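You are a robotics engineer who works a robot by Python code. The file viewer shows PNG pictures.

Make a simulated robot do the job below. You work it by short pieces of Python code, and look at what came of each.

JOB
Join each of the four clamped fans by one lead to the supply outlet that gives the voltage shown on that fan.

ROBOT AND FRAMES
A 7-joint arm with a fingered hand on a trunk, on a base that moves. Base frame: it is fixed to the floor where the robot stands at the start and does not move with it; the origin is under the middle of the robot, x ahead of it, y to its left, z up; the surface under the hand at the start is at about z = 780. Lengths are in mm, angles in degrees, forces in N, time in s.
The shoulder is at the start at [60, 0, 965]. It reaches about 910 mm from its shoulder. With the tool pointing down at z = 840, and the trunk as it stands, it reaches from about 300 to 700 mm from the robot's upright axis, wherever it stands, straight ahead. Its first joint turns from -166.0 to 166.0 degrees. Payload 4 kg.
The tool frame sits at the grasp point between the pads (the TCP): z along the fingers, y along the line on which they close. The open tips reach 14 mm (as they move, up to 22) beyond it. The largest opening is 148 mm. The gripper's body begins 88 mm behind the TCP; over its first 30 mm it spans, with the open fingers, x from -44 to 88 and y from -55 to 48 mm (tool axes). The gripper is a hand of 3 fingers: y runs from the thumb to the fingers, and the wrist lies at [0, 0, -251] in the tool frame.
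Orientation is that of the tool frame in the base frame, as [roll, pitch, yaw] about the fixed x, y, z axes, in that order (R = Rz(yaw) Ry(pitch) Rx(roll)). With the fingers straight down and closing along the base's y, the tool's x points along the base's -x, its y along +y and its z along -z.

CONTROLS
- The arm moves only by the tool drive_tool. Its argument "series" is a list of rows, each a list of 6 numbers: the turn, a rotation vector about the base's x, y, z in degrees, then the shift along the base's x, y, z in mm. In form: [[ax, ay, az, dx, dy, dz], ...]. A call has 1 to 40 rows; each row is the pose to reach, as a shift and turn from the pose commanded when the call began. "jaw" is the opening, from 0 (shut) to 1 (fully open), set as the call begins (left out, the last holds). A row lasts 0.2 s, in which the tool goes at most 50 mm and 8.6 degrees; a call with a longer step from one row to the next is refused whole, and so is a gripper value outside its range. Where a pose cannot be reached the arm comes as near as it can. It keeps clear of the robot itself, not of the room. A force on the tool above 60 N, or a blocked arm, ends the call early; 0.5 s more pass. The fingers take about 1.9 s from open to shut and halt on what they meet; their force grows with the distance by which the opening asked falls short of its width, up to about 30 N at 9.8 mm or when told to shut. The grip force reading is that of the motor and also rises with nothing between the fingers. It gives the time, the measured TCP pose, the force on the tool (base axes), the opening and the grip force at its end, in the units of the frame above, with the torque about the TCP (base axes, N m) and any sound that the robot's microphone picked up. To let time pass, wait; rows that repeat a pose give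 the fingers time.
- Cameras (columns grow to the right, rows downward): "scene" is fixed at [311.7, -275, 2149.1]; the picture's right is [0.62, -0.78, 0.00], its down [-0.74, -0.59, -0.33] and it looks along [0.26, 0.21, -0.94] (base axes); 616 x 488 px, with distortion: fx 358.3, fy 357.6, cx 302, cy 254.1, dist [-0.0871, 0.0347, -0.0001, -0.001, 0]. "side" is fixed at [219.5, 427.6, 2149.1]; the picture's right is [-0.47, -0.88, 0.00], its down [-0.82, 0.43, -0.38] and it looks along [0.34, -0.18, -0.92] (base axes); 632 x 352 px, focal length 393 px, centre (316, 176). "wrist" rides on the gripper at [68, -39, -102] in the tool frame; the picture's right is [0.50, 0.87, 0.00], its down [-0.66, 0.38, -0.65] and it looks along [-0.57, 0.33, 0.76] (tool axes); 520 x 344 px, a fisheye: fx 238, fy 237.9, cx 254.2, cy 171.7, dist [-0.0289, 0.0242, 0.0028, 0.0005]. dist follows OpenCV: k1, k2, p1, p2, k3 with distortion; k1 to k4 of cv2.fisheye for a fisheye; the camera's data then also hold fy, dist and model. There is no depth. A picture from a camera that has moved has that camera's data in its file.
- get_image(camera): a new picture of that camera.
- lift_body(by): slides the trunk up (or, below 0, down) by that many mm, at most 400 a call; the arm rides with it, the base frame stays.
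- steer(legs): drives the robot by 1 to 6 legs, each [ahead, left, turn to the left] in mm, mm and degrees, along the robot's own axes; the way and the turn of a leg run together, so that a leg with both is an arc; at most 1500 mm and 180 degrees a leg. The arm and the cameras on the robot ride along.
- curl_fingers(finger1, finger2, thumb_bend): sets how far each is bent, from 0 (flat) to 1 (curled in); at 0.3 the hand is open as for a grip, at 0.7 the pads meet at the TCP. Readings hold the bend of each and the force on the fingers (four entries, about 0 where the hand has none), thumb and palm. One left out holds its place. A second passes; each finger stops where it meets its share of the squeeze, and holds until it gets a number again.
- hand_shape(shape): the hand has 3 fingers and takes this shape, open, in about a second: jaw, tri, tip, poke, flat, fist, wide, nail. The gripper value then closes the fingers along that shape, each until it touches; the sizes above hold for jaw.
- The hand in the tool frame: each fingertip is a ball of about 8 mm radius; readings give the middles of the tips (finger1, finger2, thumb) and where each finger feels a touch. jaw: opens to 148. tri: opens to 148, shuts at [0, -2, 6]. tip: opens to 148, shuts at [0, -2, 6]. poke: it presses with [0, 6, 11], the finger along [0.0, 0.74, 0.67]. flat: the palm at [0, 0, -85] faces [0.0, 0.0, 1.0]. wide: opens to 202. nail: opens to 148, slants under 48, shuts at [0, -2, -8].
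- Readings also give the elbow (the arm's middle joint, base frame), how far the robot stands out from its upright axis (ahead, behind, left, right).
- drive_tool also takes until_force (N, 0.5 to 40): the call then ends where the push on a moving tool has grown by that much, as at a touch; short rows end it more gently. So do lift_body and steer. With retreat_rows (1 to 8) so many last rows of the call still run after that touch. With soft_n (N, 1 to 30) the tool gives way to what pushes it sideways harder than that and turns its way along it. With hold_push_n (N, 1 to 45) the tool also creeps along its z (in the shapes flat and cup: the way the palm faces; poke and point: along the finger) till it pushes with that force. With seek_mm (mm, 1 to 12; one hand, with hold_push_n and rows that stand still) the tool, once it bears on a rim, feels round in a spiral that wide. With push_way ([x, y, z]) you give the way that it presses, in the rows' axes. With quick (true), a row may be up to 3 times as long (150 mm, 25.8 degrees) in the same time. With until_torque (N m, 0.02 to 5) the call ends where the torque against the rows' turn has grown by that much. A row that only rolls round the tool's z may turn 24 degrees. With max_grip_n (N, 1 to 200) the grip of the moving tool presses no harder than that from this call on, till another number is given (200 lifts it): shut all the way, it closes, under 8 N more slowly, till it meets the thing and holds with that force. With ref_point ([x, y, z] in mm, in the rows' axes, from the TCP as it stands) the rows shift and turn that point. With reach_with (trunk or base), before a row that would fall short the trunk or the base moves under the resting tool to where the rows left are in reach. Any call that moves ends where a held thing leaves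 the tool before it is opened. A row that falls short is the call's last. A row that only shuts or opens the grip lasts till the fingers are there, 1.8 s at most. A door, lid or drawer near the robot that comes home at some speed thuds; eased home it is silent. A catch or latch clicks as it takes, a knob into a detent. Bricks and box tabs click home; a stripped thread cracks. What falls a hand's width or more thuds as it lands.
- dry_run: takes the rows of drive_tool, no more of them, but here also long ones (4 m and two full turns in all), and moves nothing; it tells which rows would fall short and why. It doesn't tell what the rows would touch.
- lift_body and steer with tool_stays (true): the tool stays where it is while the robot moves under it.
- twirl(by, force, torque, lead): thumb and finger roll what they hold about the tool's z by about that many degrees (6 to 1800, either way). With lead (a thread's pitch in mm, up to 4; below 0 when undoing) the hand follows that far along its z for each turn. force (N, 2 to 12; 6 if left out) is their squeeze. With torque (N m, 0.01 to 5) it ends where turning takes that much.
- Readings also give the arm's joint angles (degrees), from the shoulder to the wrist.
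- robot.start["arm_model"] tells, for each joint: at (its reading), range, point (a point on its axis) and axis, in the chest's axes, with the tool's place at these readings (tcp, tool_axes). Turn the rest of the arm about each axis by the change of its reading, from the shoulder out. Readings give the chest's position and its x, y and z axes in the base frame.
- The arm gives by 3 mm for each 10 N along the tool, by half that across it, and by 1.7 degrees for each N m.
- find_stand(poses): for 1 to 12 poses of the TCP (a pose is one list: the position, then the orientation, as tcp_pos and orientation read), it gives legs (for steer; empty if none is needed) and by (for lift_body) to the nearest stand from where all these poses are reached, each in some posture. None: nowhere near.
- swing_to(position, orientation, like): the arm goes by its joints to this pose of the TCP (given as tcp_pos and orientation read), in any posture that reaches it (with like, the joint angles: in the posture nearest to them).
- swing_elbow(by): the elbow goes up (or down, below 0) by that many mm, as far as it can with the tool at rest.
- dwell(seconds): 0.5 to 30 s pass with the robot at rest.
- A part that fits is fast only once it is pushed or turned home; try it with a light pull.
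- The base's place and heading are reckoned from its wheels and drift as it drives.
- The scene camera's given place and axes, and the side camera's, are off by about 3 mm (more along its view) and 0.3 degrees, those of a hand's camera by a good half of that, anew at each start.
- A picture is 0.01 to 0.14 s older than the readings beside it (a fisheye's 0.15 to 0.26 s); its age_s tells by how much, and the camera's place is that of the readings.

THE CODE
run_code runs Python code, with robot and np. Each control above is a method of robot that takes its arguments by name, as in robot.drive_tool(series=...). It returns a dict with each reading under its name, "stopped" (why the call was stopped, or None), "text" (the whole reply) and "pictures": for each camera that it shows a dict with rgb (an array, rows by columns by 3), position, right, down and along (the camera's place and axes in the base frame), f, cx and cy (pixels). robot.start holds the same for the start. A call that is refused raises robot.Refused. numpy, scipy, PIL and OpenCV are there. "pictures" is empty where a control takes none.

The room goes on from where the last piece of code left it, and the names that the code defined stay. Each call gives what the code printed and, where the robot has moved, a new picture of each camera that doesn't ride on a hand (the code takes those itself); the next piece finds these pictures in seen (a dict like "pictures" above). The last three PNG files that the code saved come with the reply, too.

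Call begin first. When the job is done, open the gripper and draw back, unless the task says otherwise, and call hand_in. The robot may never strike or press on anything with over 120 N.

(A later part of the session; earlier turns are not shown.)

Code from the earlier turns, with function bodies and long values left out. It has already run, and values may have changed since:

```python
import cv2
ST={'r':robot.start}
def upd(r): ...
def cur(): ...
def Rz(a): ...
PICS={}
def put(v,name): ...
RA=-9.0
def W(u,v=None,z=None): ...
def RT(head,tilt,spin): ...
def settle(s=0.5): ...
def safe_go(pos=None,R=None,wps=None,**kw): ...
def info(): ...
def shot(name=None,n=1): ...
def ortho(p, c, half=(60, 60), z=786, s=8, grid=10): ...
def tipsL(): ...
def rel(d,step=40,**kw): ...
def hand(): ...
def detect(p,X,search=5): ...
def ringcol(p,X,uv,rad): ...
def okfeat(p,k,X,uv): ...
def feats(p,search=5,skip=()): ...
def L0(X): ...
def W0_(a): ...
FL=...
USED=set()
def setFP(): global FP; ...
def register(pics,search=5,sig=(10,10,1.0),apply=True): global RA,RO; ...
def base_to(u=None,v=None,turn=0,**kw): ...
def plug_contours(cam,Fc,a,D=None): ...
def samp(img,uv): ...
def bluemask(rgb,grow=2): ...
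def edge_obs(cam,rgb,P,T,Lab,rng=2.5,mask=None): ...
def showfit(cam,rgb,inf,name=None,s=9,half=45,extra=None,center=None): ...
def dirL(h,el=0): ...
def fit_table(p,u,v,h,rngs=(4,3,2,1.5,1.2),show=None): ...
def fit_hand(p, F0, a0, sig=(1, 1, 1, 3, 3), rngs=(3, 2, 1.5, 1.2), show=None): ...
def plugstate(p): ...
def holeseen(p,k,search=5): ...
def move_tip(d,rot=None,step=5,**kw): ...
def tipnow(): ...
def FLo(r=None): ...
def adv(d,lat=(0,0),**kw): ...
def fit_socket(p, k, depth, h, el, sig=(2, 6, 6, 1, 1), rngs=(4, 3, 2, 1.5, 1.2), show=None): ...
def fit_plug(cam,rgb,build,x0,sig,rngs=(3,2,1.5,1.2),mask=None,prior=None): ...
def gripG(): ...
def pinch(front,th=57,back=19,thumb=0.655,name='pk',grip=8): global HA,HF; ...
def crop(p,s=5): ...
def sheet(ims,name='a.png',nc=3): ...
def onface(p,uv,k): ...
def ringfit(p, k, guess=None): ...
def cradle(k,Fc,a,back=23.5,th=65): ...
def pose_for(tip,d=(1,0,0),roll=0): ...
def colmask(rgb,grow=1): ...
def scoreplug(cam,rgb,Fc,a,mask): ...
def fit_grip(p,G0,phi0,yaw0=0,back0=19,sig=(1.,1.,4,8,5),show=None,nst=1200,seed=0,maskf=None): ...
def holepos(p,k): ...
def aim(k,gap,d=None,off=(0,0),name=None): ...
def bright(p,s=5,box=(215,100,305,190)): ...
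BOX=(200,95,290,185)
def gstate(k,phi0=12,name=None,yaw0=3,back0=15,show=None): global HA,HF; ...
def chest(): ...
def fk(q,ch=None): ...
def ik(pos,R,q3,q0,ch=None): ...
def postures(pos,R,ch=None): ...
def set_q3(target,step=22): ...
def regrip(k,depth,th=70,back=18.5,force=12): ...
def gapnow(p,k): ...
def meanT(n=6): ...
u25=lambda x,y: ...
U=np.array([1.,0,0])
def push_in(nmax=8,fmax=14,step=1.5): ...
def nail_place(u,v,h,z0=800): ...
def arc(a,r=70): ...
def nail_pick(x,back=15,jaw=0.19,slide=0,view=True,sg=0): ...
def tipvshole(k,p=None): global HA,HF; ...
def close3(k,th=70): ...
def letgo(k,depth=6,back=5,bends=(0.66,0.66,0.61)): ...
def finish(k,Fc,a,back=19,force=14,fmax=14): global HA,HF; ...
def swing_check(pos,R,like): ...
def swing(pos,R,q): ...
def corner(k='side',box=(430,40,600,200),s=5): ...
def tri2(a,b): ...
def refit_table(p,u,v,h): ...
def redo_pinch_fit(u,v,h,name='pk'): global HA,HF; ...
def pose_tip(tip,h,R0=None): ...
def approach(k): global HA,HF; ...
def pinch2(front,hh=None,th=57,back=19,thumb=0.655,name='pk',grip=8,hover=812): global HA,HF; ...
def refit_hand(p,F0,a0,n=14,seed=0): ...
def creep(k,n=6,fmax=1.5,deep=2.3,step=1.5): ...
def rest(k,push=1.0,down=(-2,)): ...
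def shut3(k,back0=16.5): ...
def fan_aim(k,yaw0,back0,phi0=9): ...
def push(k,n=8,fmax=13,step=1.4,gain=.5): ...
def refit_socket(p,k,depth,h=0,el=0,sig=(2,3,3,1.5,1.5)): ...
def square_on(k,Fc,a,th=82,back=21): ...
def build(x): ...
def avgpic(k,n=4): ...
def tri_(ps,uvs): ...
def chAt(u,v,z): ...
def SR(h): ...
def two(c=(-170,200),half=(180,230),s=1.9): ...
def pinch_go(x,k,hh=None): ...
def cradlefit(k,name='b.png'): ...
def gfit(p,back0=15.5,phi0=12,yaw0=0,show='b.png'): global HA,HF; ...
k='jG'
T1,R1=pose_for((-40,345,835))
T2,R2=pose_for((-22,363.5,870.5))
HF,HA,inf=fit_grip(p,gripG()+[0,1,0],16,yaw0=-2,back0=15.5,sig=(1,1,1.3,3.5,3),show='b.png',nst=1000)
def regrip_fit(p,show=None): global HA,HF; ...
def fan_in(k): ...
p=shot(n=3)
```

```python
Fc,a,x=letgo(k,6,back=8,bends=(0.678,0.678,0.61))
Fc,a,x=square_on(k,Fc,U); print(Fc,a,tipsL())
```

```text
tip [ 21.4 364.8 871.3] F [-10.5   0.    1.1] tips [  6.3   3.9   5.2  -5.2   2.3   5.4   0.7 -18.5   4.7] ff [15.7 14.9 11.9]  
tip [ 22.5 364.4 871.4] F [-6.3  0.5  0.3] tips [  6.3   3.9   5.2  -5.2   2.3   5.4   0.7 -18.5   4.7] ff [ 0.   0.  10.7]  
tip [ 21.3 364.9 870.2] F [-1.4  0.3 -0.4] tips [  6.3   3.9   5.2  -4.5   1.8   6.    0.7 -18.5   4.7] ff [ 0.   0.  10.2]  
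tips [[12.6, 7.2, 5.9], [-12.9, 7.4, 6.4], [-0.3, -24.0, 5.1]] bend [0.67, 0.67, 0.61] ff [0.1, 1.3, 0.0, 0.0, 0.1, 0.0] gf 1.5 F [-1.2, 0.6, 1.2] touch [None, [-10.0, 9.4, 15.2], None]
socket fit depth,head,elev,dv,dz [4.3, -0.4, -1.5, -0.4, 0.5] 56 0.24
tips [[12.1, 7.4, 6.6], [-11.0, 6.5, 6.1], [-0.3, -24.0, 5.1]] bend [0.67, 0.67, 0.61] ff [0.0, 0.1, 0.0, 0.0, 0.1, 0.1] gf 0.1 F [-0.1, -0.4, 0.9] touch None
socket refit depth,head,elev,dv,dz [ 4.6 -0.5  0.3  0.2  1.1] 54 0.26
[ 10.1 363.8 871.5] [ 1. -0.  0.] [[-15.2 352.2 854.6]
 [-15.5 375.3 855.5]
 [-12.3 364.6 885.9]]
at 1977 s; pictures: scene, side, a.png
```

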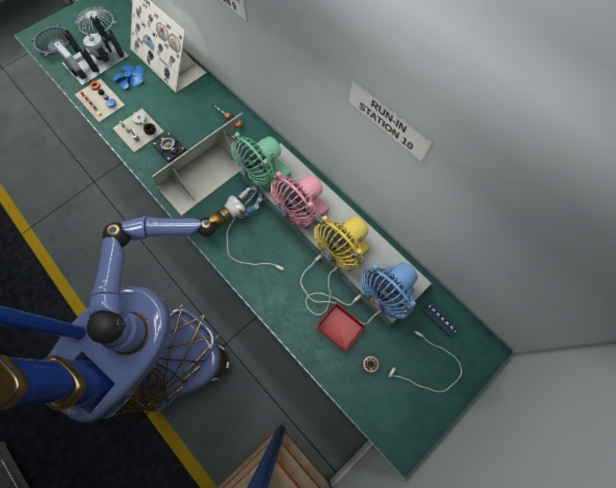

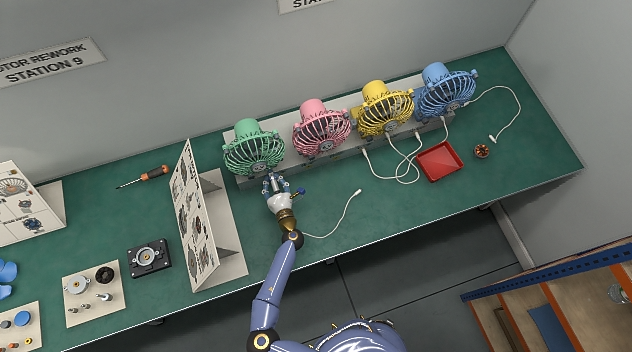

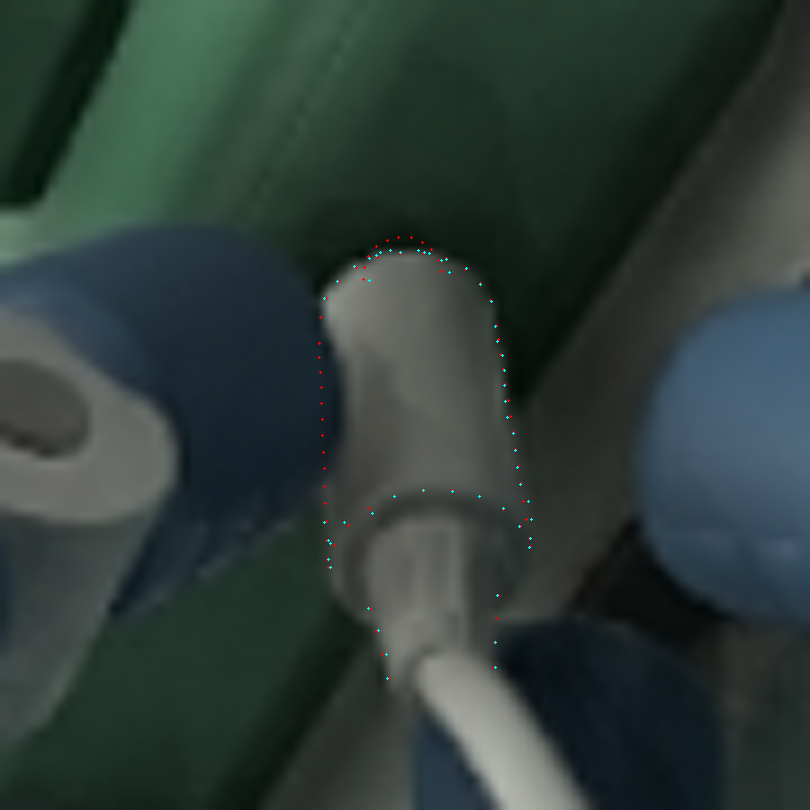

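```python
sn=finish(k,Fc,U,back=21,fmax=15); hand()
```

```text
to grip [ 3.8 -0.5  2. ]
tips [[5.9, 2.5, 6.2], [-7.8, 2.7, 5.9], [0.4, -19.7, 5.9]] bend [0.7, 0.7, 0.64] ff [6.7, 0.0, 0.0, 0.1, 5.0, 0.0] gf 5.1 F [-0.1, 0.5, 0.8] touch [[1.9, 1.8, 5.9], None, [-0.1, -14.3, 7.3]]
[-0.1 -0.1  0.3]
tips [[4.6, 2.6, 5.7], [-6.6, 3.0, 5.1], [0.4, -19.1, 5.5]] bend [0.71, 0.71, 0.64] ff [13.5, 12.6, 0.0, 0.0, 12.4, 0.0] gf 14.1 F [0.6, -0.3, 0.7] touch [[1.9, -0.8, 5.1], [-2.1, 0.1, 5.1], [1.3, -13.6, 5.6]]
[0.4 0.2 1.2]
tip [ 19.9 363.5 871.6] F [-2.4 -0.6  1.1] tips [  4.6   2.6   5.7  -6.6   3.    5.1   0.1 -18.6   5.1] ff [14.1 13.1 12.9]  
tip [ 20.3 362.8 871.5] F [-4.9  0.4  0.8] tips [  4.6   2.6   5.7  -6.6   3.    5.1   0.1 -18.6   5.1] ff [14.9 14.4 13.2]  
tip [ 20.6 362.7 871.6] F [-7.4  0.1  0.5] tips [  4.6   2.6   5.7  -6.6   3.    5.1   0.1 -18.6   5.1] ff [15.4 15.3 13.5]  
tip [ 20.6 362.9 871.5] F [-8.7 -0.4  2.3] tips [  4.6   2.6   5.7  -6.6   3.    5.1   0.1 -18.6   5.1] ff [17.5 15.2 14.6]  
tip [ 22.3 363.3 872.6] F [-10.6   0.2   1.8] tips [  4.4   2.9   4.8  -6.6   3.    5.1   0.1 -18.6   5.1] ff [19.1 16.3 14.9]  
tip [ 22.8 361.9 872.5] F [-12.7  -0.2   3.5] tips [  4.4   2.9   4.8  -5.9   1.9   4.6   0.1 -18.6   5.1] ff [23.9 16.7 15.4]  
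tip [ 23.  362.4 874.3] F [-13.1   0.    3.1] tips [  4.4   2.9   4.8  -5.9   1.9   4.6   0.1 -18.6   5.1] ff [24.1 16.6 14.8]  
tip [ 24.6 362.2 874.3] F [-15.   -0.4   3.7] tips [  4.4   2.9   4.8  -5.9   1.9   4.6   0.1 -18.6   5.1] ff [28.5  0.  14.3]  ['heard: snap']
tip [ 26.3 362.2 873. ] F [-15.3   0.5   3.3] tips [  5.1   2.4   4.1  -5.9   1.9   4.6   0.1 -18.6   5.1] ff [26.9 16.5 16.2]  
SNAPPED [ -6.1 358.5 862.1  -5.5 369.5 862.5  -2.2 363.6 882.7] [[3.3, 1.0, 6.3], [-1.7, -0.2, 4.7], [-0.1, -13.5, 6.2]]
tips [[5.1, 2.4, 4.1], [-5.9, 1.9, 4.6], [0.1, -18.6, 5.1]] bend [0.71, 0.71, 0.64] ff [26.9, 16.5, 0.0, 0.0, 16.2, 0.1] gf 13.7 F [-16.2, 3.4, 3.2] touch [[3.3, 1.0, 6.3], [-1.7, -0.2, 4.7], [-0.1, -13.5, 6.2]]
at 1991 s; pictures: scene, side, a.png
```

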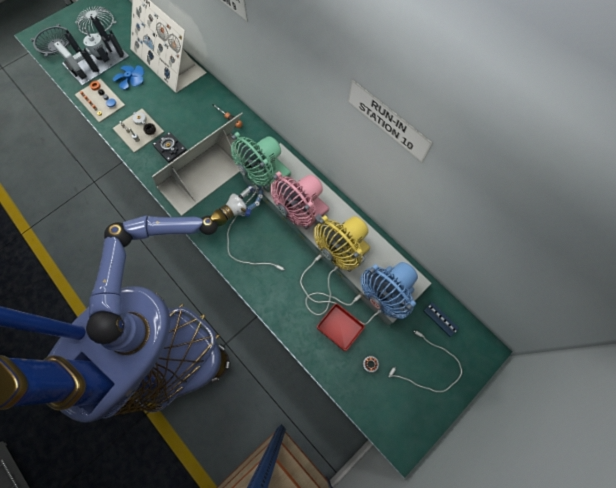

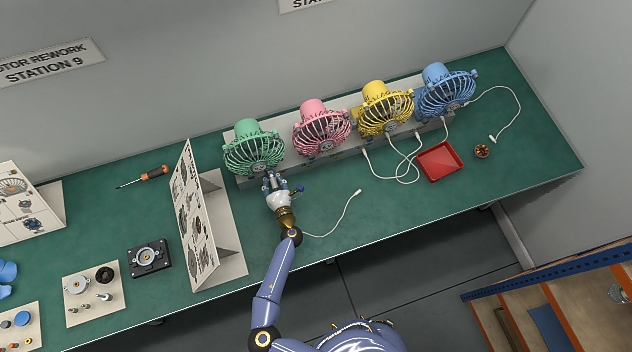

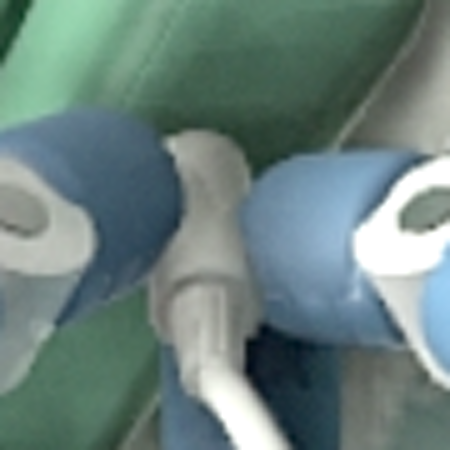

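```python
Fc,a,x=letgo(k,9,back=8,bends=(0.678,0.678,0.61)); USED.add('jG')
rel([-14,0,0],step=4,quiet=True)
upd(robot.curl_fingers(finger1=0.57,finger2=0.57,thumb_bend=0.60)); upd(robot.curl_fingers(finger1=0.57,finger2=0.57)); hand()
rel([-45,0,0],step=8,quiet=True); settle(); info(); p=shot(n=2); i1=p['rgb']
safe_go(W(-150,340,900),RT(0,65,-90),step=10,astep=4); settle(); p=shot(n=2)
put(cv2.resize(np.hstack([i1,p['rgb']]),None,fx=1.8,fy=1.8,interpolation=cv2.INTER_CUBIC),'b.png'); info()
```

```text
tip [ 26.2 362.2 873.3] F [-11.3   0.6   0.1] tips [  5.    2.9   5.4  -5.9   1.9   4.6   0.1 -18.6   5.1] ff [25.2 16.9 14.5]  
tip [ 25.2 362.1 874. ] F [-3.7  2.   0.8] tips [  5.    2.9   5.4  -5.9   1.9   4.6   0.1 -18.6   5.1] ff [23.2 15.8 14. ]  
tip [ 25.1 362.3 874.3] F [-2.6  0.  -1.1] tips [  5.    2.9   5.4  -5.9   1.9   4.6   0.1 -18.6   5.1] ff [20.8 15.4 12.8]  
tips [[11.7, 6.3, 5.5], [-10.4, 6.7, 6.7], [-0.1, -25.0, 6.4]] bend [0.67, 0.67, 0.61] ff [0.1, 0.0, 0.0, 0.0, 0.1, 0.0] gf 0.0 F [-0.7, 0.0, -1.1] touch None
socket fit depth,head,elev,dv,dz [8.7, -1.0, -1.5, -0.1, 1.0] 64 0.24
tips [[28.5, 16.8, 5.4], [-29.1, 17.2, 5.7], [0.1, -27.2, 5.7]] bend [0.56, 0.56, 0.6] ff [0.1, 0.0, 0.0, 0.0, 0.1, 0.0] gf 0.1 F [-0.1, -0.2, -0.8] touch None
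L tcp [-77.  362.5 865.8] elbow [-578.6  559.2  962.1] wrist [-325.6  363.1  900.3] q [-57.4, 92.6, -78.3, 110.5, 5.5, -44.2, -96.3] base [-24.6, 327.2, 0.7]
t 2004.5 pos [632.1, 311.1, 901.8] ori [-114.9, 0.0, -98.3] F [0.1, 0.5, 0.2] w 37.3 gf 0.0 stop: None
L tcp [-149.8  342.2  901.4] elbow [-605.4  556.6 1096.8] wrist [-377.5  342.  1007.1] q [-61.7, 69.3, -81.9, 124.1, -31.0, -46.5, -91.6] base [-24.6, 327.2, 0.7]
at 2005 s; pictures: scene, side, a.png, b.png
```

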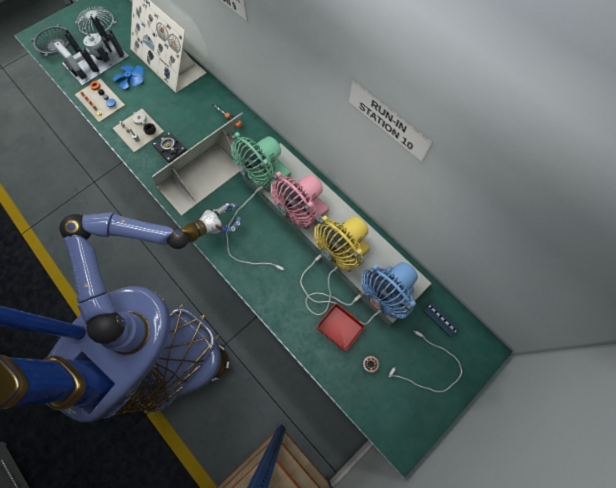

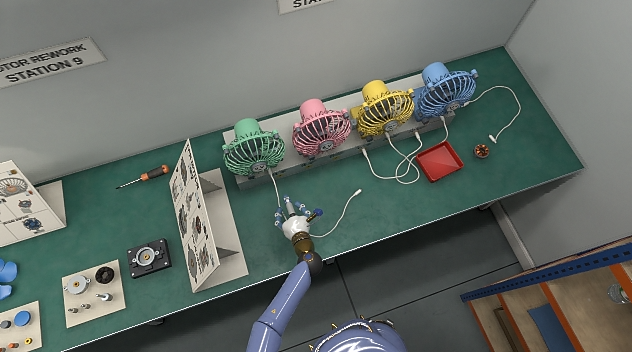

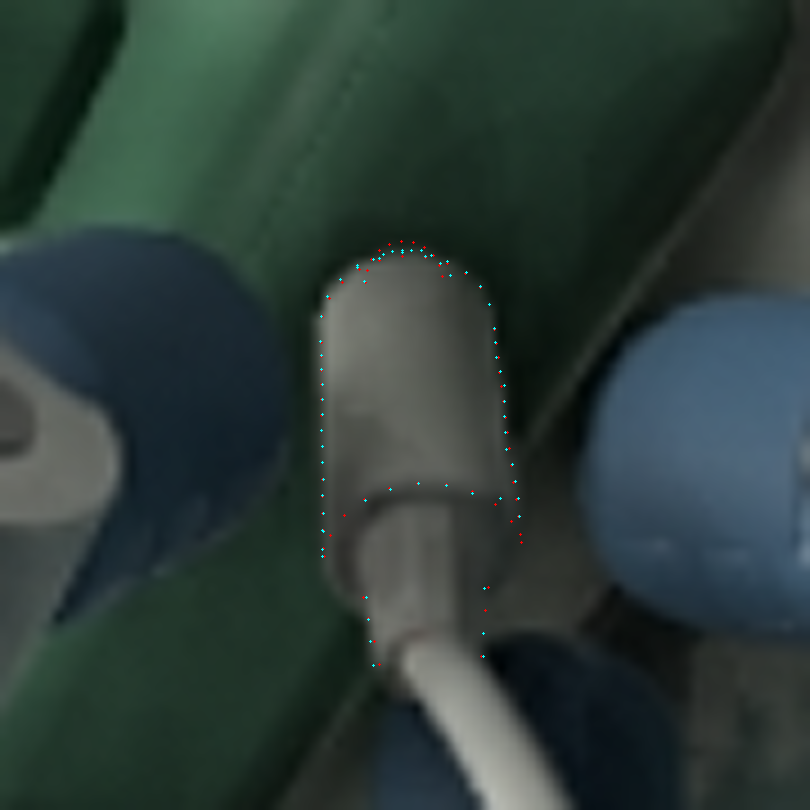

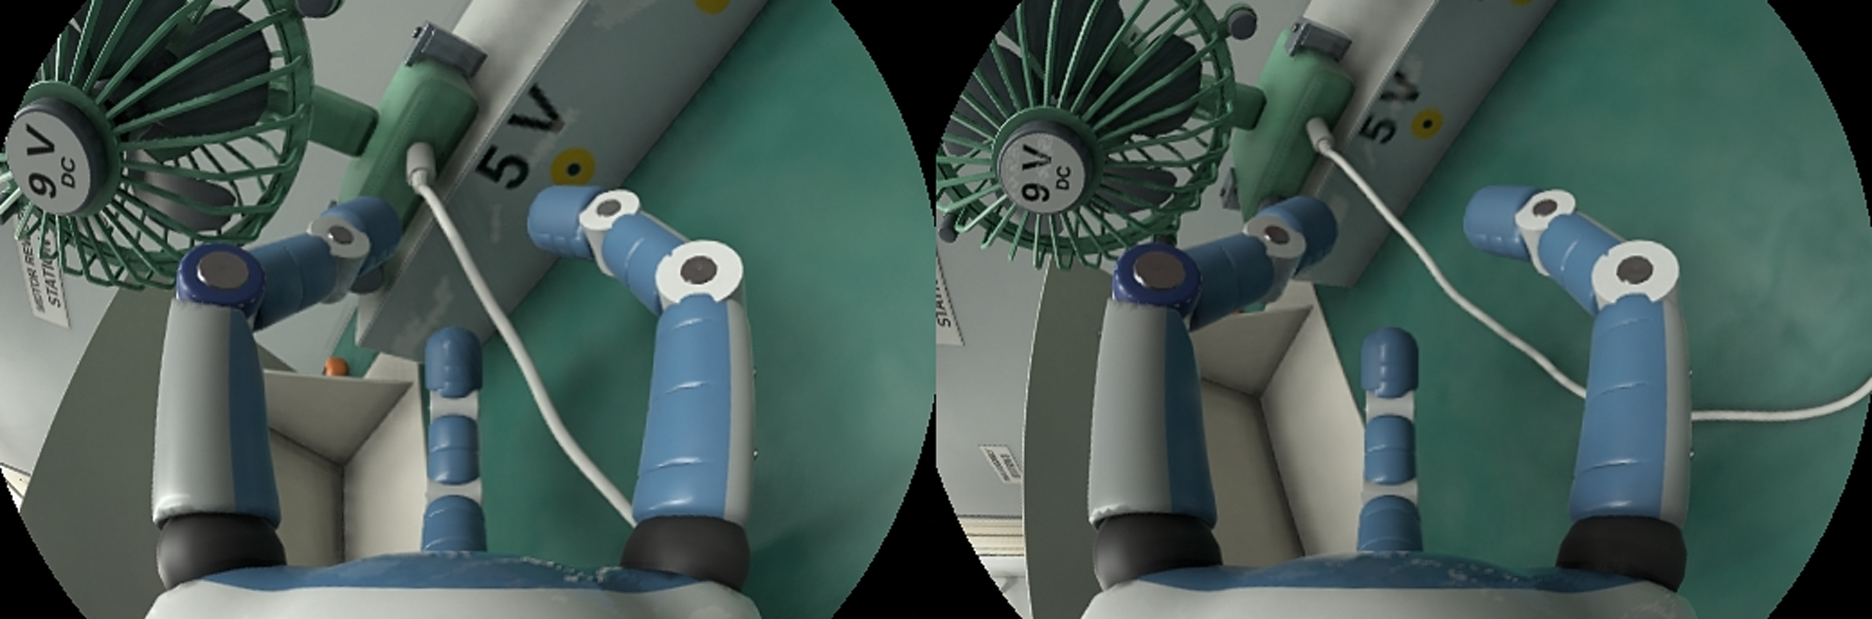

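```python
r=base_to(v=160,tool_stays=True)
safe_go(W(-160,130,860),RT(0,62,-90),step=20,astep=6,quiet=True); settle(); pa=shot(n=3); info()
register([pa],search=10,sig=(10,10,.5))
r=upd(robot.swing_elbow(by=-70)); info()
safe_go(W(-170,115,845),RT(-68,57,-90),step=10,astep=4,quiet=True); settle(); info()
p=shot(n=2); put(ortho(p,(-160,100),(70,80),z=786,s=5),'a.png')
```

```text
t 2008.1 pos [632.3, 311.8, 900.9] ori [-114.9, 0.0, -98.3] F [-0.7, 0.6, -0.7] w 37.3 gf 0.1 stop: None
base L [-800.2  159.6    0. ] 0.7
L tcp [-159.6  130.2  860.5] elbow [-523.7  406.5 1078. ] wrist [-381.8  130.4  977.2] q [-44.6, 72.4, -78.7, 126.5, -30.0, -63.6, -99.1] base [-37.5, 225.1, 0.7]
reg ['o5', 'o9', 'jP'] [1.1, 1.79, -0.04] res med/max 0.22 0.9
L tcp [-160.4  128.3  860.2] elbow [-524.3  419.6 1007.1] wrist [-382.   127.7  978. ] q [-46.3, 86.2, -85.8, 126.3, -28.3, -70.3, -85.9] base [-37.5, 225.1, 0.7]
L tcp [-169.6  116.   845. ] elbow [-514.1  341.6 1165.4] wrist [-247.8  311.2  982.1] q [-32.4, 53.3, -37.5, 90.3, -40.2, 45.9, -64.4] base [-37.5, 225.1, 0.7]
at 2017 s; pictures: scene, side, a.png
```

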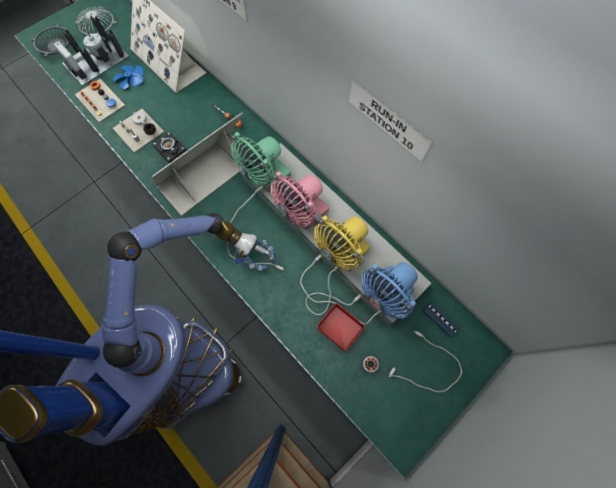

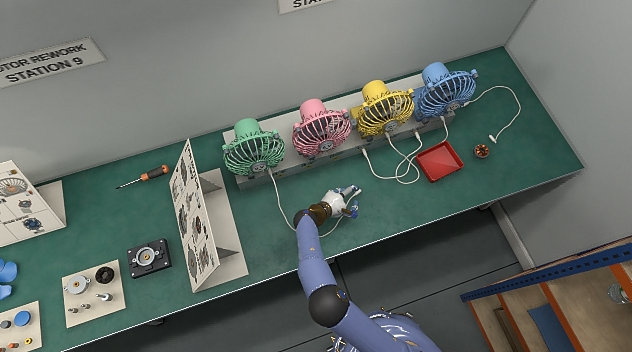

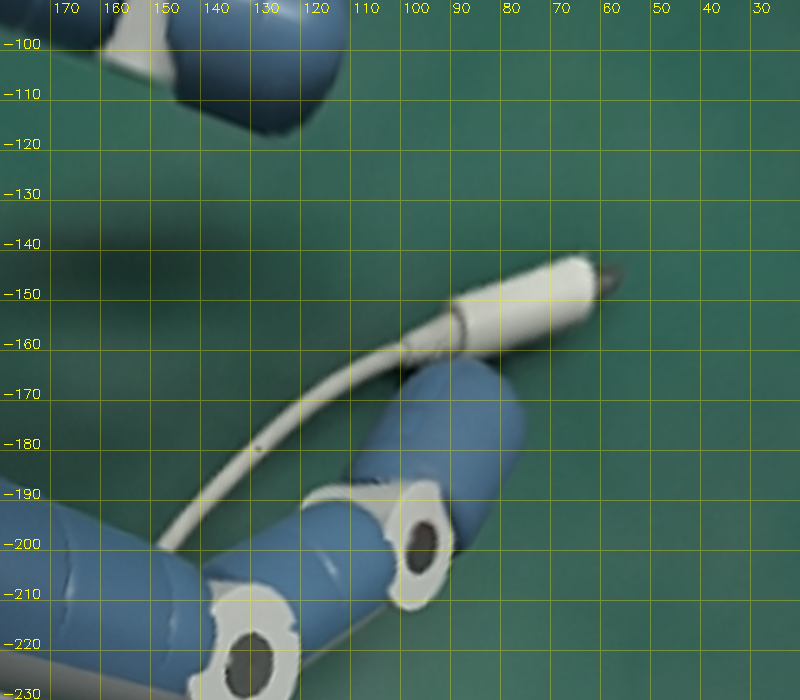

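```python
k='o9'
x,inf=refit_table(p,-148,66,-71)
pinch2(tuple(x))
t,a=plugstate(PICS['pk2']); ff=ST['r']['finger forces']
if min(ff[:2])>0.5 and abs(a[2])<0.3:
    wps=[pose_tip((-125,72,797),-45),pose_tip((-90,95,797),-15),pose_tip((-45,110.6,800),0)]
    safe_go(wps=wps,step=10,astep=5,quiet=True); settle(); hand(); info()
    p=shot(n=2); HF,HA,inf=fit_hand(p,HF,HA,show='b.png'); print(plugstate(p))
```

```text
refit [-148.4   65.3  -71.5] 65 0.26
table fit: front [-149.1, 65.3, -70.6] 57 0.16
corr [-1.   0.5  0. ]
tips [[18.9, 10.7, 6.3], [-20.5, 11.1, 6.0], [0.1, -17.1, 6.6]] bend [0.62, 0.62, 0.65] ff [2.1, 1.2, 0.0, 0.0, 0.0, 0.0] gf 1.4 F [0.3, 0.7, 3.3] touch [[21.5, 18.8, 10.7], [-21.5, 18.5, 11.8], None]
tips [[12.2, 7.7, 6.1], [-12.5, 6.7, 7.7], [0.1, -17.1, 6.6]] bend [0.66, 0.66, 0.65] ff [4.8, 4.4, 0.0, 0.1, 0.0, 0.0] gf 5.0 F [-0.6, 0.9, 4.3] touch [[9.0, 10.2, 10.1], [-9.6, 9.7, 9.2], None]
[-167.1   80.6  789.9 -143.1   86.6  789.9]
refit [-148.6   64.8  -71.2] 44 0.17
tips [[11.2, 9.1, 9.4], [-12.6, 9.2, 8.1], [0.1, -17.1, 6.6]] bend [0.66, 0.65, 0.65] ff [2.7, 2.9, 0.0, 0.0, 0.0, 0.0] gf 2.8 F [-0.6, 0.1, 1.2] touch [[4.6, 10.7, 9.6], [-6.6, 9.6, 9.4], None]
hand fit [0.5, 2.2, -0.1, 3.6, 0.8] 43 0.14 F [ 0.1  2.4 25.3] a [-0.022, -0.487, 0.873]
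(array([-148.3,   63.5,  801.6]), array([ 0.3, -0.9, -0.1]))
tips [[11.2, 9.1, 9.4], [-12.6, 9.2, 8.1], [0.1, -17.1, 6.6]] bend [0.66, 0.65, 0.65] ff [2.2, 2.4, 0.0, 0.1, 0.1, 0.1] gf 2.5 F [0.0, 0.2, -0.8] touch [[4.0, 10.7, 8.8], [-6.5, 11.3, 9.0], None]
L tcp [-75.  110.  815.1] elbow [-479.3  373.8  990.3] wrist [-286.2  114.7  950.7] q [-35.2, 88.9, -83.0, 104.3, -33.2, -60.0, -78.3] base [-37.5, 225.1, 0.7]
hand fit [0.3, 0.7, 0.1, 1.4, -0.2] 41 0.11 F [ 0.4  3.4 25.6] a [-0.018, -0.466, 0.885]
(array([-45.5, 108.1, 798.3]), array([ 1. , -0. , -0.1]))
at 2035 s; pictures: scene, side, a.png, b.png
```

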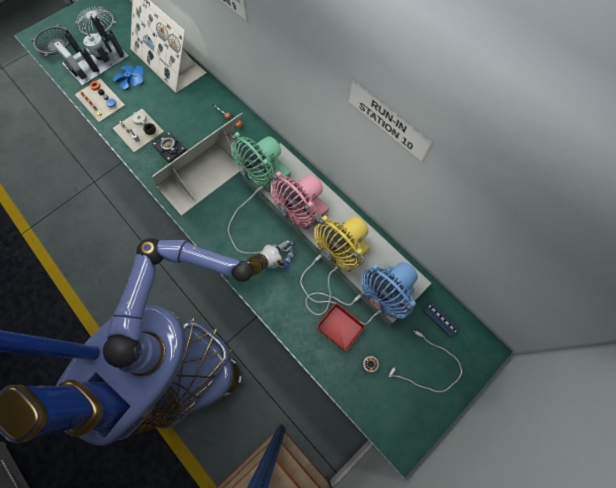

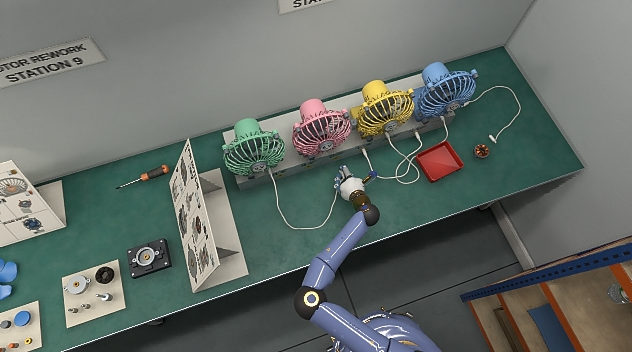

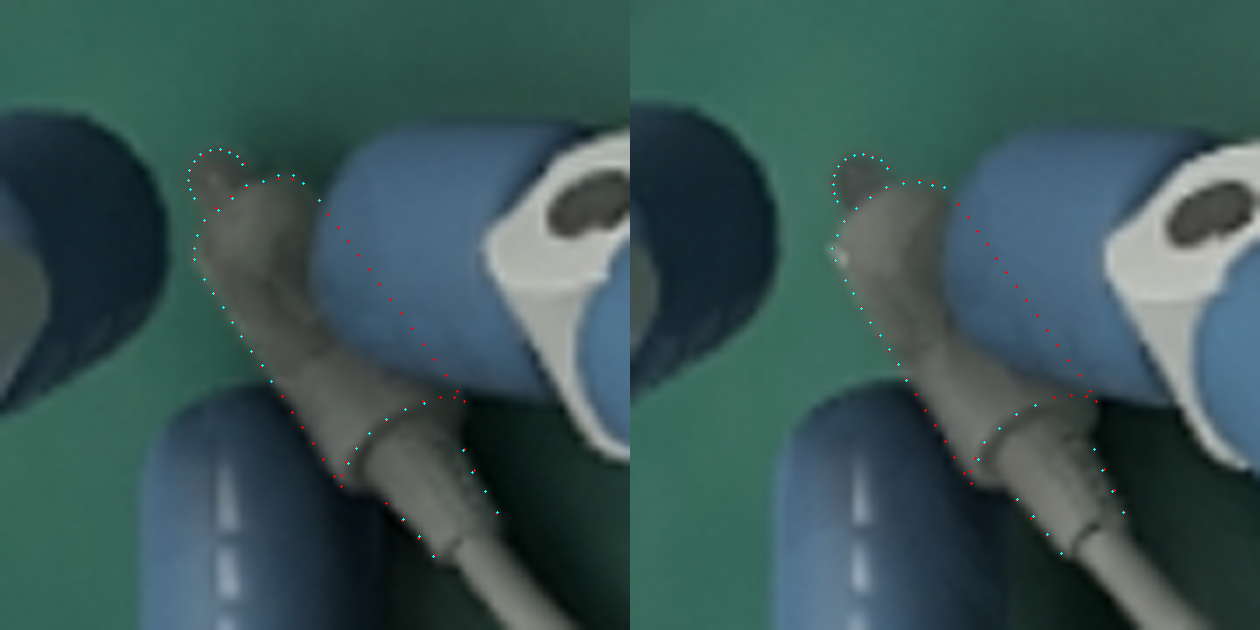

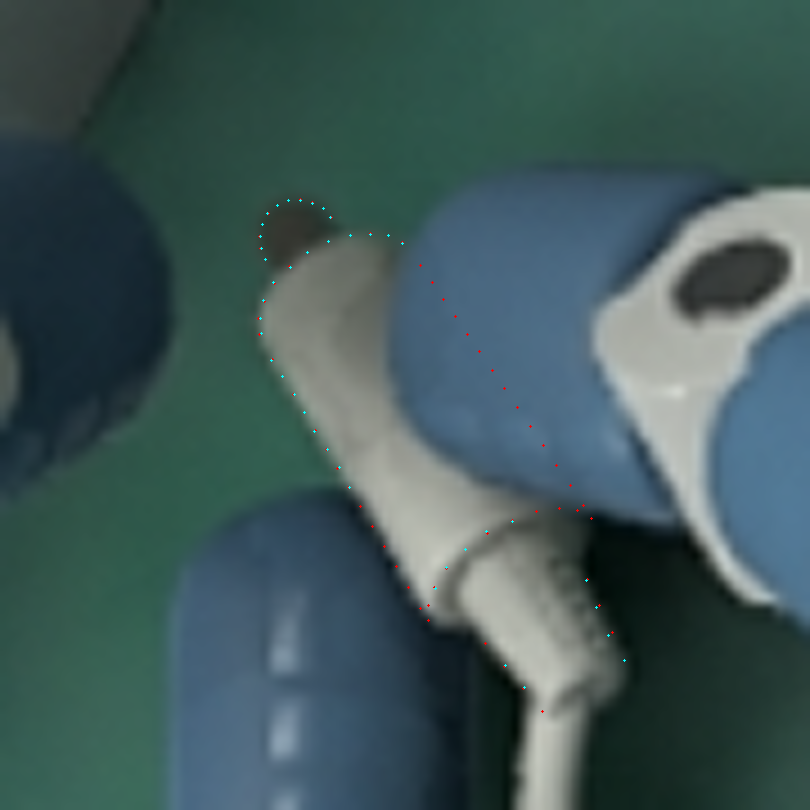

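```python
T2,R2=pose_tip((-14,FL[k][1],808.5),0); safe_go(T2,R2,step=12,astep=5,quiet=True); settle()
aim(k,7,U); p=shot(n=2); HF,HA,inf=fit_hand(p,HF,HA)
aim(k,3.5)
creep(k,n=7,fmax=1.5,deep=2.3); hand()
```

```text
tip [-13.8 109.8 809.6] dir [99.6 -0.5 -8.6] hole [  0.  112.  805.3] move [ 6.8  2.1 -4.3] rot [ 0.  -5.   0.3]
hand fit [-0.0, 0.1, 0.1, -0.0, -0.1] 42 0.15 F [ 0.5  3.5 25.7] a [-0.016, -0.466, 0.885]
tip [ -7.6 112.5 805.5] dir [100.   -0.   -0.2] hole [  0.  112.9 805.6] move [4.1 0.4 0.1] rot [0. 0. 0.]
hand fit [-0.1, 1.7, -0.8, -1.9, 0.7] 42 0.16 F [ 0.2  4.7 24.6] a [-0.027, -0.495, 0.868]
   tip [ -4.8 112.6 804.8] dir [100.    1.    2.9] tip on face [  0.  115.8 800.2] hole [  0.  112.3 806.2] F [-3.2  0.2  0.1]
tips [[10.8, 10.4, 7.7], [-12.6, 9.3, 8.4], [0.1, -17.1, 6.6]] bend [0.66, 0.65, 0.65] ff [2.9, 3.0, 0.1, 0.0, 0.0, 0.0] gf 2.7 F [-3.7, 0.6, 0.7] touch [[4.7, 11.9, 8.6], [-5.9, 12.1, 9.0], None]
at 2039 s; pictures: scene, side, a.png
```

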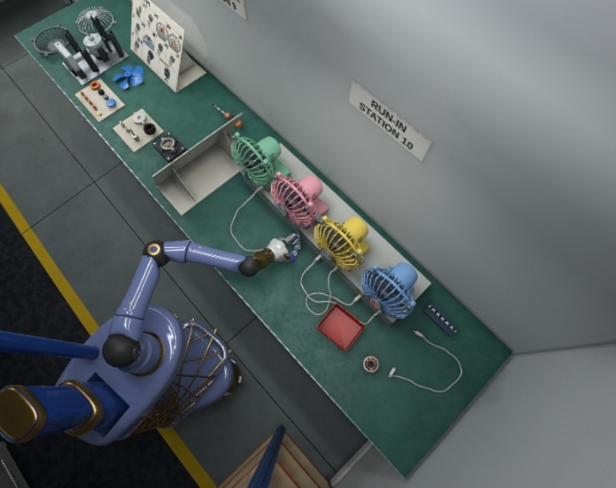

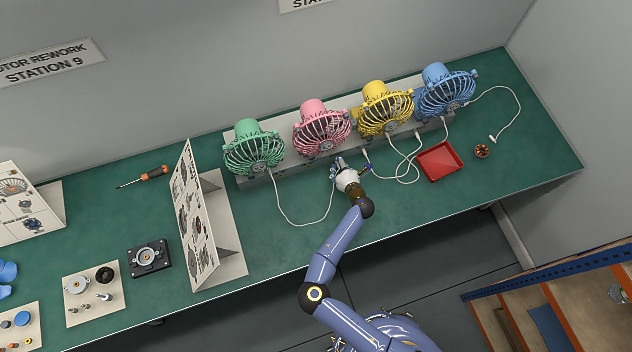

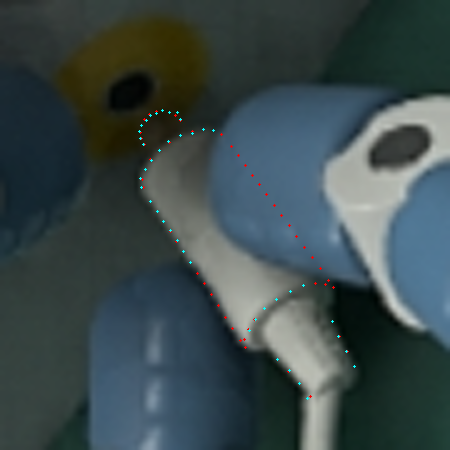

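```python
adv(-5,(0,2)); p=shot(n=2); register([p],search=8,sig=(6,6,.05)); p=shot(n=2); HF,HA,inf=fit_hand(p,HF,HA)
aim(k,3.5)
creep(k,n=7,fmax=1.5,deep=2.3,step=1.3); hand()
```

```text
tip [ -6.3 112.9 806.2] F [-0.2 -0.1  0.4] tips [ 10.8  10.4   7.7 -12.6   9.3   8.4   0.1 -17.1   6.6] ff [2.4 2.4 0.1]  
reg ['o5', 'o6', 'o9', 'jP'] [-1.73, 0.71, -0.01] res med/max 0.3 0.84
hand fit [0.1, -0.4, 0.4, 1.2, -0.4] 41 0.16 F [ 0.3  4.6 25.2] a [-0.02, -0.477, 0.878]
tip [ -4.9 112.4 806.5] dir [100.    0.4   1. ] hole [  0.  110.1 808.1] move [ 1.4 -2.3  1.7] rot [0. 0. 0.]
hand fit [-0.1, 0.1, 0.3, -0.6, -0.3] 42 0.19 F [ 0.3  4.5 25.4] a [-0.014, -0.487, 0.873]
   tip [ -4.1 108.9 809.1] dir [100.   -0.2   2.1] tip on face [  0.  111.6 805.2] hole [  0.  109.6 808.7] F [-0.1 -0.   0.1]
tip [ -3.3 110.7 807. ] F [-0.  -0.1 -0. ] tips [ 10.8  10.4   7.7 -12.6   9.3   8.4   0.1 -17.1   6.6] ff [2.3 2.3 0.1]  
hand fit [-0.0, 0.1, 0.1, 0.4, -0.3] 41 0.19 F [ 0.4  4.7 25.5] a [-0.009, -0.482, 0.876]
   tip [ -2.9 110.5 807.1] dir [100.   -0.8   1.5] tip on face [  0.  112.4 804.3] hole [  0. 110. 807.] F [-0.  -0.1 -0. ]
tip [ -2.5 109.8 807.5] F [-1.2  0.8 -0.1] tips [ 10.8  10.4   7.7 -12.6   9.3   8.4   0.1 -17.1   6.6] ff [2.5 2.6 0. ]  
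hand fit [-0.2, 0.3, 0.1, -1.1, 1.4] 38 0.15 F [-0.2  4.7 25.4] a [-0.033, -0.498, 0.866]
   tip [ -2.8 110.4 808.1] dir [99.9  1.6  3.4] tip on face [  0.  112.2 805.5] hole [  0.  110.3 807.6] F [-1.2  0.8 -0.1]
tip [ -2.1 110.7 807.8] F [-3.3  0.2  0. ] tips [ 10.8  10.4   7.7 -12.6   9.3   8.4   0.1 -17.1   6.6] ff [2.7 3.  0. ]  
hand fit [-0.2, 0.5, -0.1, 0.3, 0.2] 41 0.15 F [-0.4  5.2 25.3] a [-0.036, -0.494, 0.869]
   tip [ -1.8 110.3 807.7] dir [99.9  1.9  2.8] tip on face [  0.  111.4 806.1] hole [  0.  109.3 808.5] F [-3.3  0.2  0. ]
tips [[10.8, 10.4, 7.7], [-12.6, 9.3, 8.4], [0.1, -17.1, 6.6]] bend [0.66, 0.65, 0.65] ff [2.7, 3.0, 0.0, 0.0, 0.0, 0.1] gf 3.3 F [-3.3, 1.1, 0.5] touch [[4.7, 12.2, 8.9], [-5.9, 11.5, 9.0], None]
at 2044 s; pictures: scene, side, a.png
```

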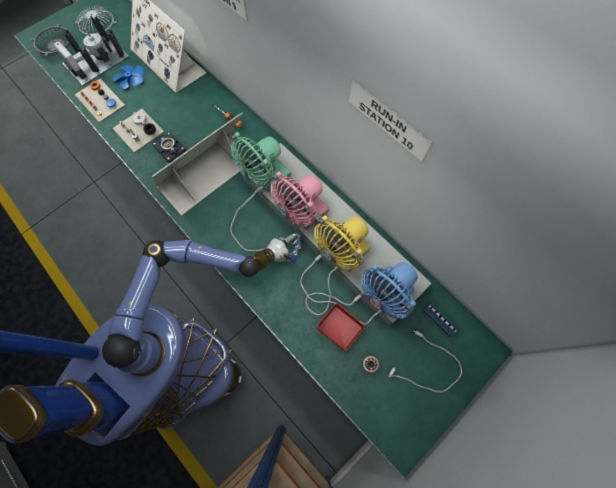

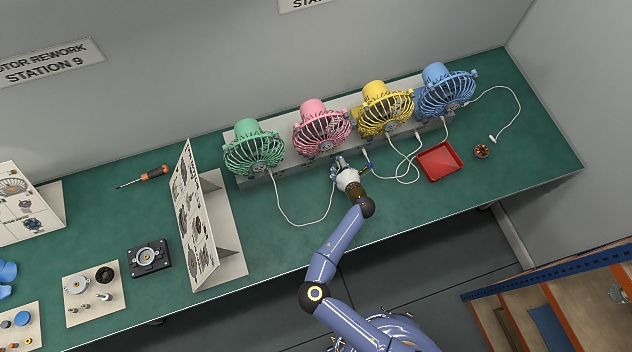

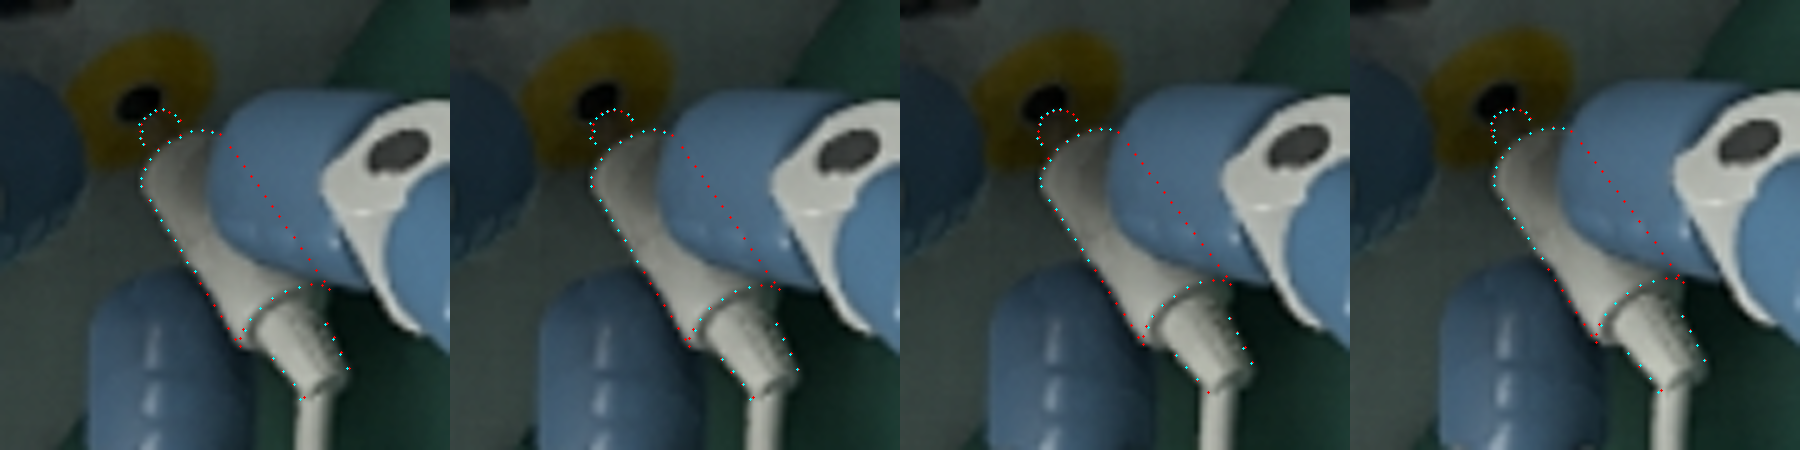

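```python
pp,R=cur(); dd=np.array([0.2,111.7,805.9])-tipnow(); HF=HF+R.T@Rz(RA)@dd; print(dd)
adv(-2.6,(-0.6,0.8)); adv(0,(-1.3,1.6))
creep(k,n=5,fmax=1.5,deep=2.3,step=1.3); hand()
```

```text
[ 2.6  0.7 -1.4]
tip [ -0.4 111.1 806.1] F [-0.4 -0.2 -0.1] tips [ 10.8  10.4   7.7 -12.6   9.3   8.4   0.1 -17.1   6.6] ff [2.4 2.5 0. ]  
tip [ -0.6 111.6 807.9] F [-0.3 -0.1 -0.1] tips [ 10.8  10.4   7.7 -12.6   9.3   8.4   0.1 -17.1   6.6] ff [2.4 2.3 0. ]  
hand fit [-0.4, 0.4, -0.4, -0.4, -1.2] 41 0.17 F [-1.2  5.5 27.8] a [-0.015, -0.501, 0.866]
   tip [ -1.6 111.  807.9] dir [99.9 -0.2  3.8] tip on face [  0.  112.  806.4] hole [  0.  111.3 807.7] F [-0.3 -0.1 -0.1]
tip [ -1.5 110.7 807.9] F [-0.8 -0.3  0.2] tips [ 10.7  10.6   7.8 -12.6   9.3   8.4   0.1 -17.1   6.6] ff [2.  2.2 0. ]  
hand fit [0.2, 0.3, -0.2, -1.6, -1.0] 42 0.19 F [-0.8  5.4 27.4] a [0.003, -0.525, 0.851]
   tip [ -1.  109.3 808.7] dir [99.8 -1.9  6.5] tip on face [  0.  110.  807.8] hole [  0.  110.4 806.9] F [-0.8 -0.3  0.2]
tip [  0.9 109.8 807.8] F [-0.8  0.4  0. ] tips [ 10.6  12.8   8.4 -11.1   9.3   7.7   0.1 -17.1   6.6] ff [2.  1.8 0. ]  
hand fit [-0.1, 0.8, -0.9, -3.7, -1.3] 42 0.14 F [-0.5  5.4 25.9] a [0.026, -0.579, 0.815]
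   tip [ -0.3 109.2 809.2] dir [99.1 -4.3 12.9] tip on face [  0.  109.4 808.9] hole [  0.  109.8 808.2] F [-0.8  0.4  0. ]
tip [ -0.5 111.1 808.9] F [-0.1 -0.   0.2] tips [  7.2  11.2   6.6  -8.5   8.1   7.1   0.1 -17.1   6.6] ff [0. 0. 0.] stopped in row 3: the held thing left the tool; the commanded pose is now the measured one 
hand fit [0.6, -0.7, 0.6, 0.9, 3.1] 16 0.3 F [-0.7  4.9 26.6] a [-0.029, -0.567, 0.824]
   tip [  1.2 110.7 809.1] dir [99.3  1.3 11.5] tip on face [  0.  109.9 810.3] hole [  0.  111.  807.6] F [-0.1 -0.   0.2]
tips [[7.2, 11.2, 6.6], [-8.5, 8.1, 7.1], [0.1, -17.1, 6.6]] bend [0.67, 0.68, 0.65] ff [0.0, 0.0, 0.0, 0.0, 0.0, 0.0] gf 0.1 F [-0.3, -0.4, 0.6] touch None
at 2049 s; pictures: scene, side, a.png
```

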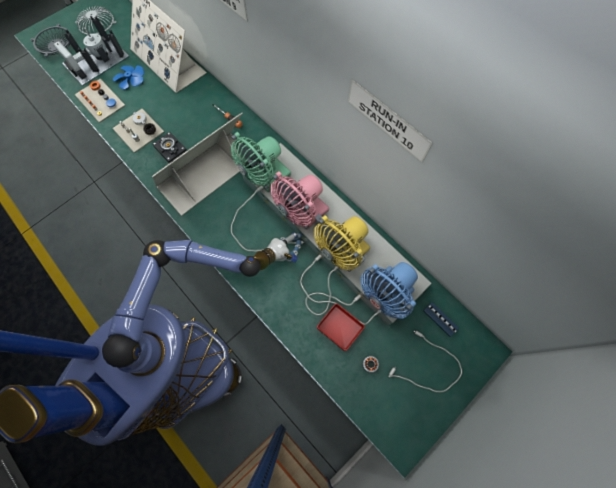

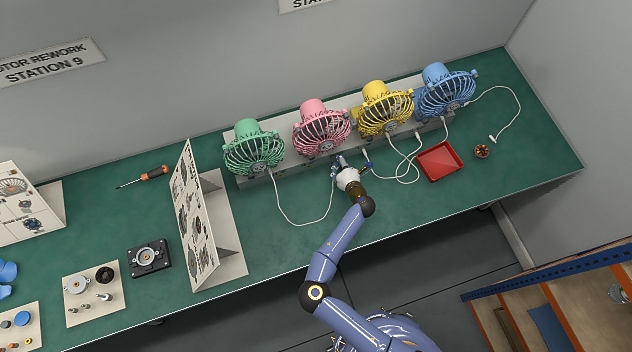

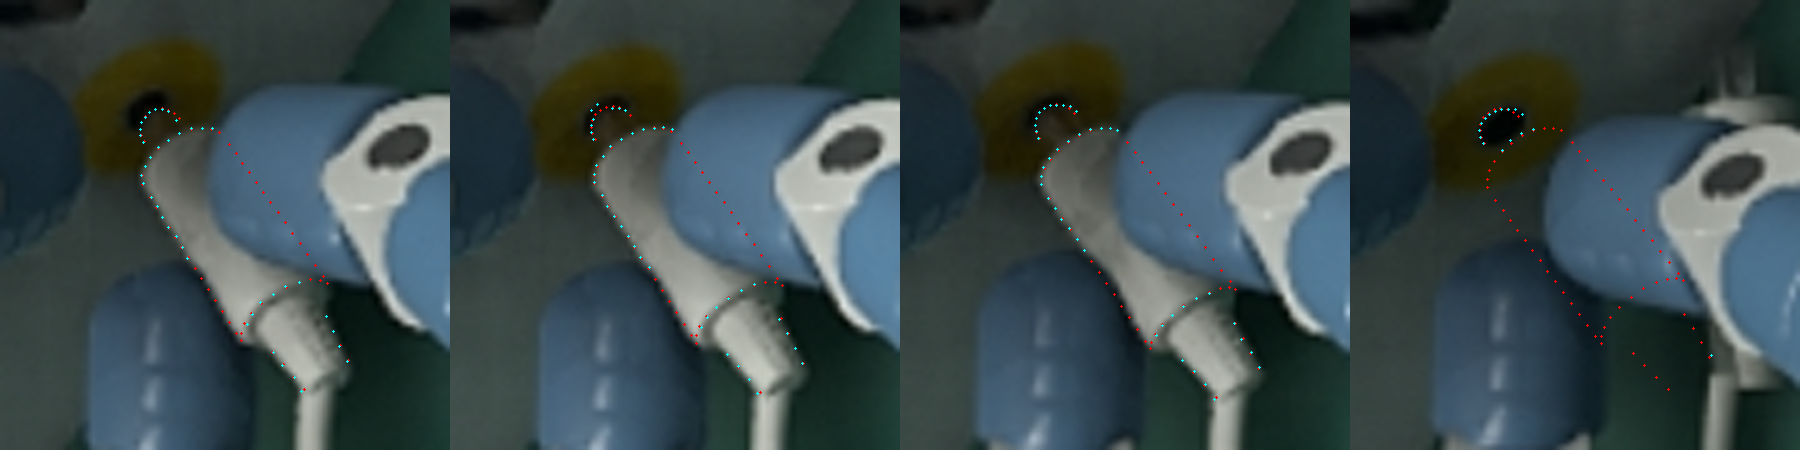

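```python
upd(robot.curl_fingers(finger1=0.62,finger2=0.62)); hand(); info()
rel([-12,0,12],step=5,quiet=True); settle(); hand(); info()
p=shot('look',n=2)
put(np.hstack([ortho(p,(-40,115),(50,50),z=786,s=6),cv2.resize(p['rgb'],(907,600))]),'a.png')
```

```text
tips [[18.4, 10.3, 6.8], [-16.5, 9.5, 6.6], [0.1, -17.1, 6.6]] bend [0.63, 0.63, 0.65] ff [0.0, 0.0, 0.0, 0.0, 0.0, 0.0] gf 0.0 F [0.3, -0.4, 0.3] touch None
L tcp [-30.3 111.2 824.7] elbow [-465.8  357.1  981.5] wrist [-251.9  114.1  942.5] q [-31.6, 91.2, -83.0, 96.0, -27.2, -55.6, -78.3] base [-37.5, 225.1, 0.7]
tips [[20.0, 11.7, 5.7], [-20.2, 11.2, 6.4], [0.1, -17.1, 6.6]] bend [0.62, 0.62, 0.65] ff [0.0, 0.0, 0.1, 0.0, 0.0, 0.1] gf 0.0 F [0.4, 0.0, -1.0] touch None
L tcp [-40.6 110.5 838.1] elbow [-467.6  363.3  990.1] wrist [-262.2  113.   955.9] q [-33.1, 89.9, -83.6, 99.2, -28.2, -57.3, -78.7] base [-37.5, 225.1, 0.7]
at 2052 s; pictures: scene, side, a.png
```

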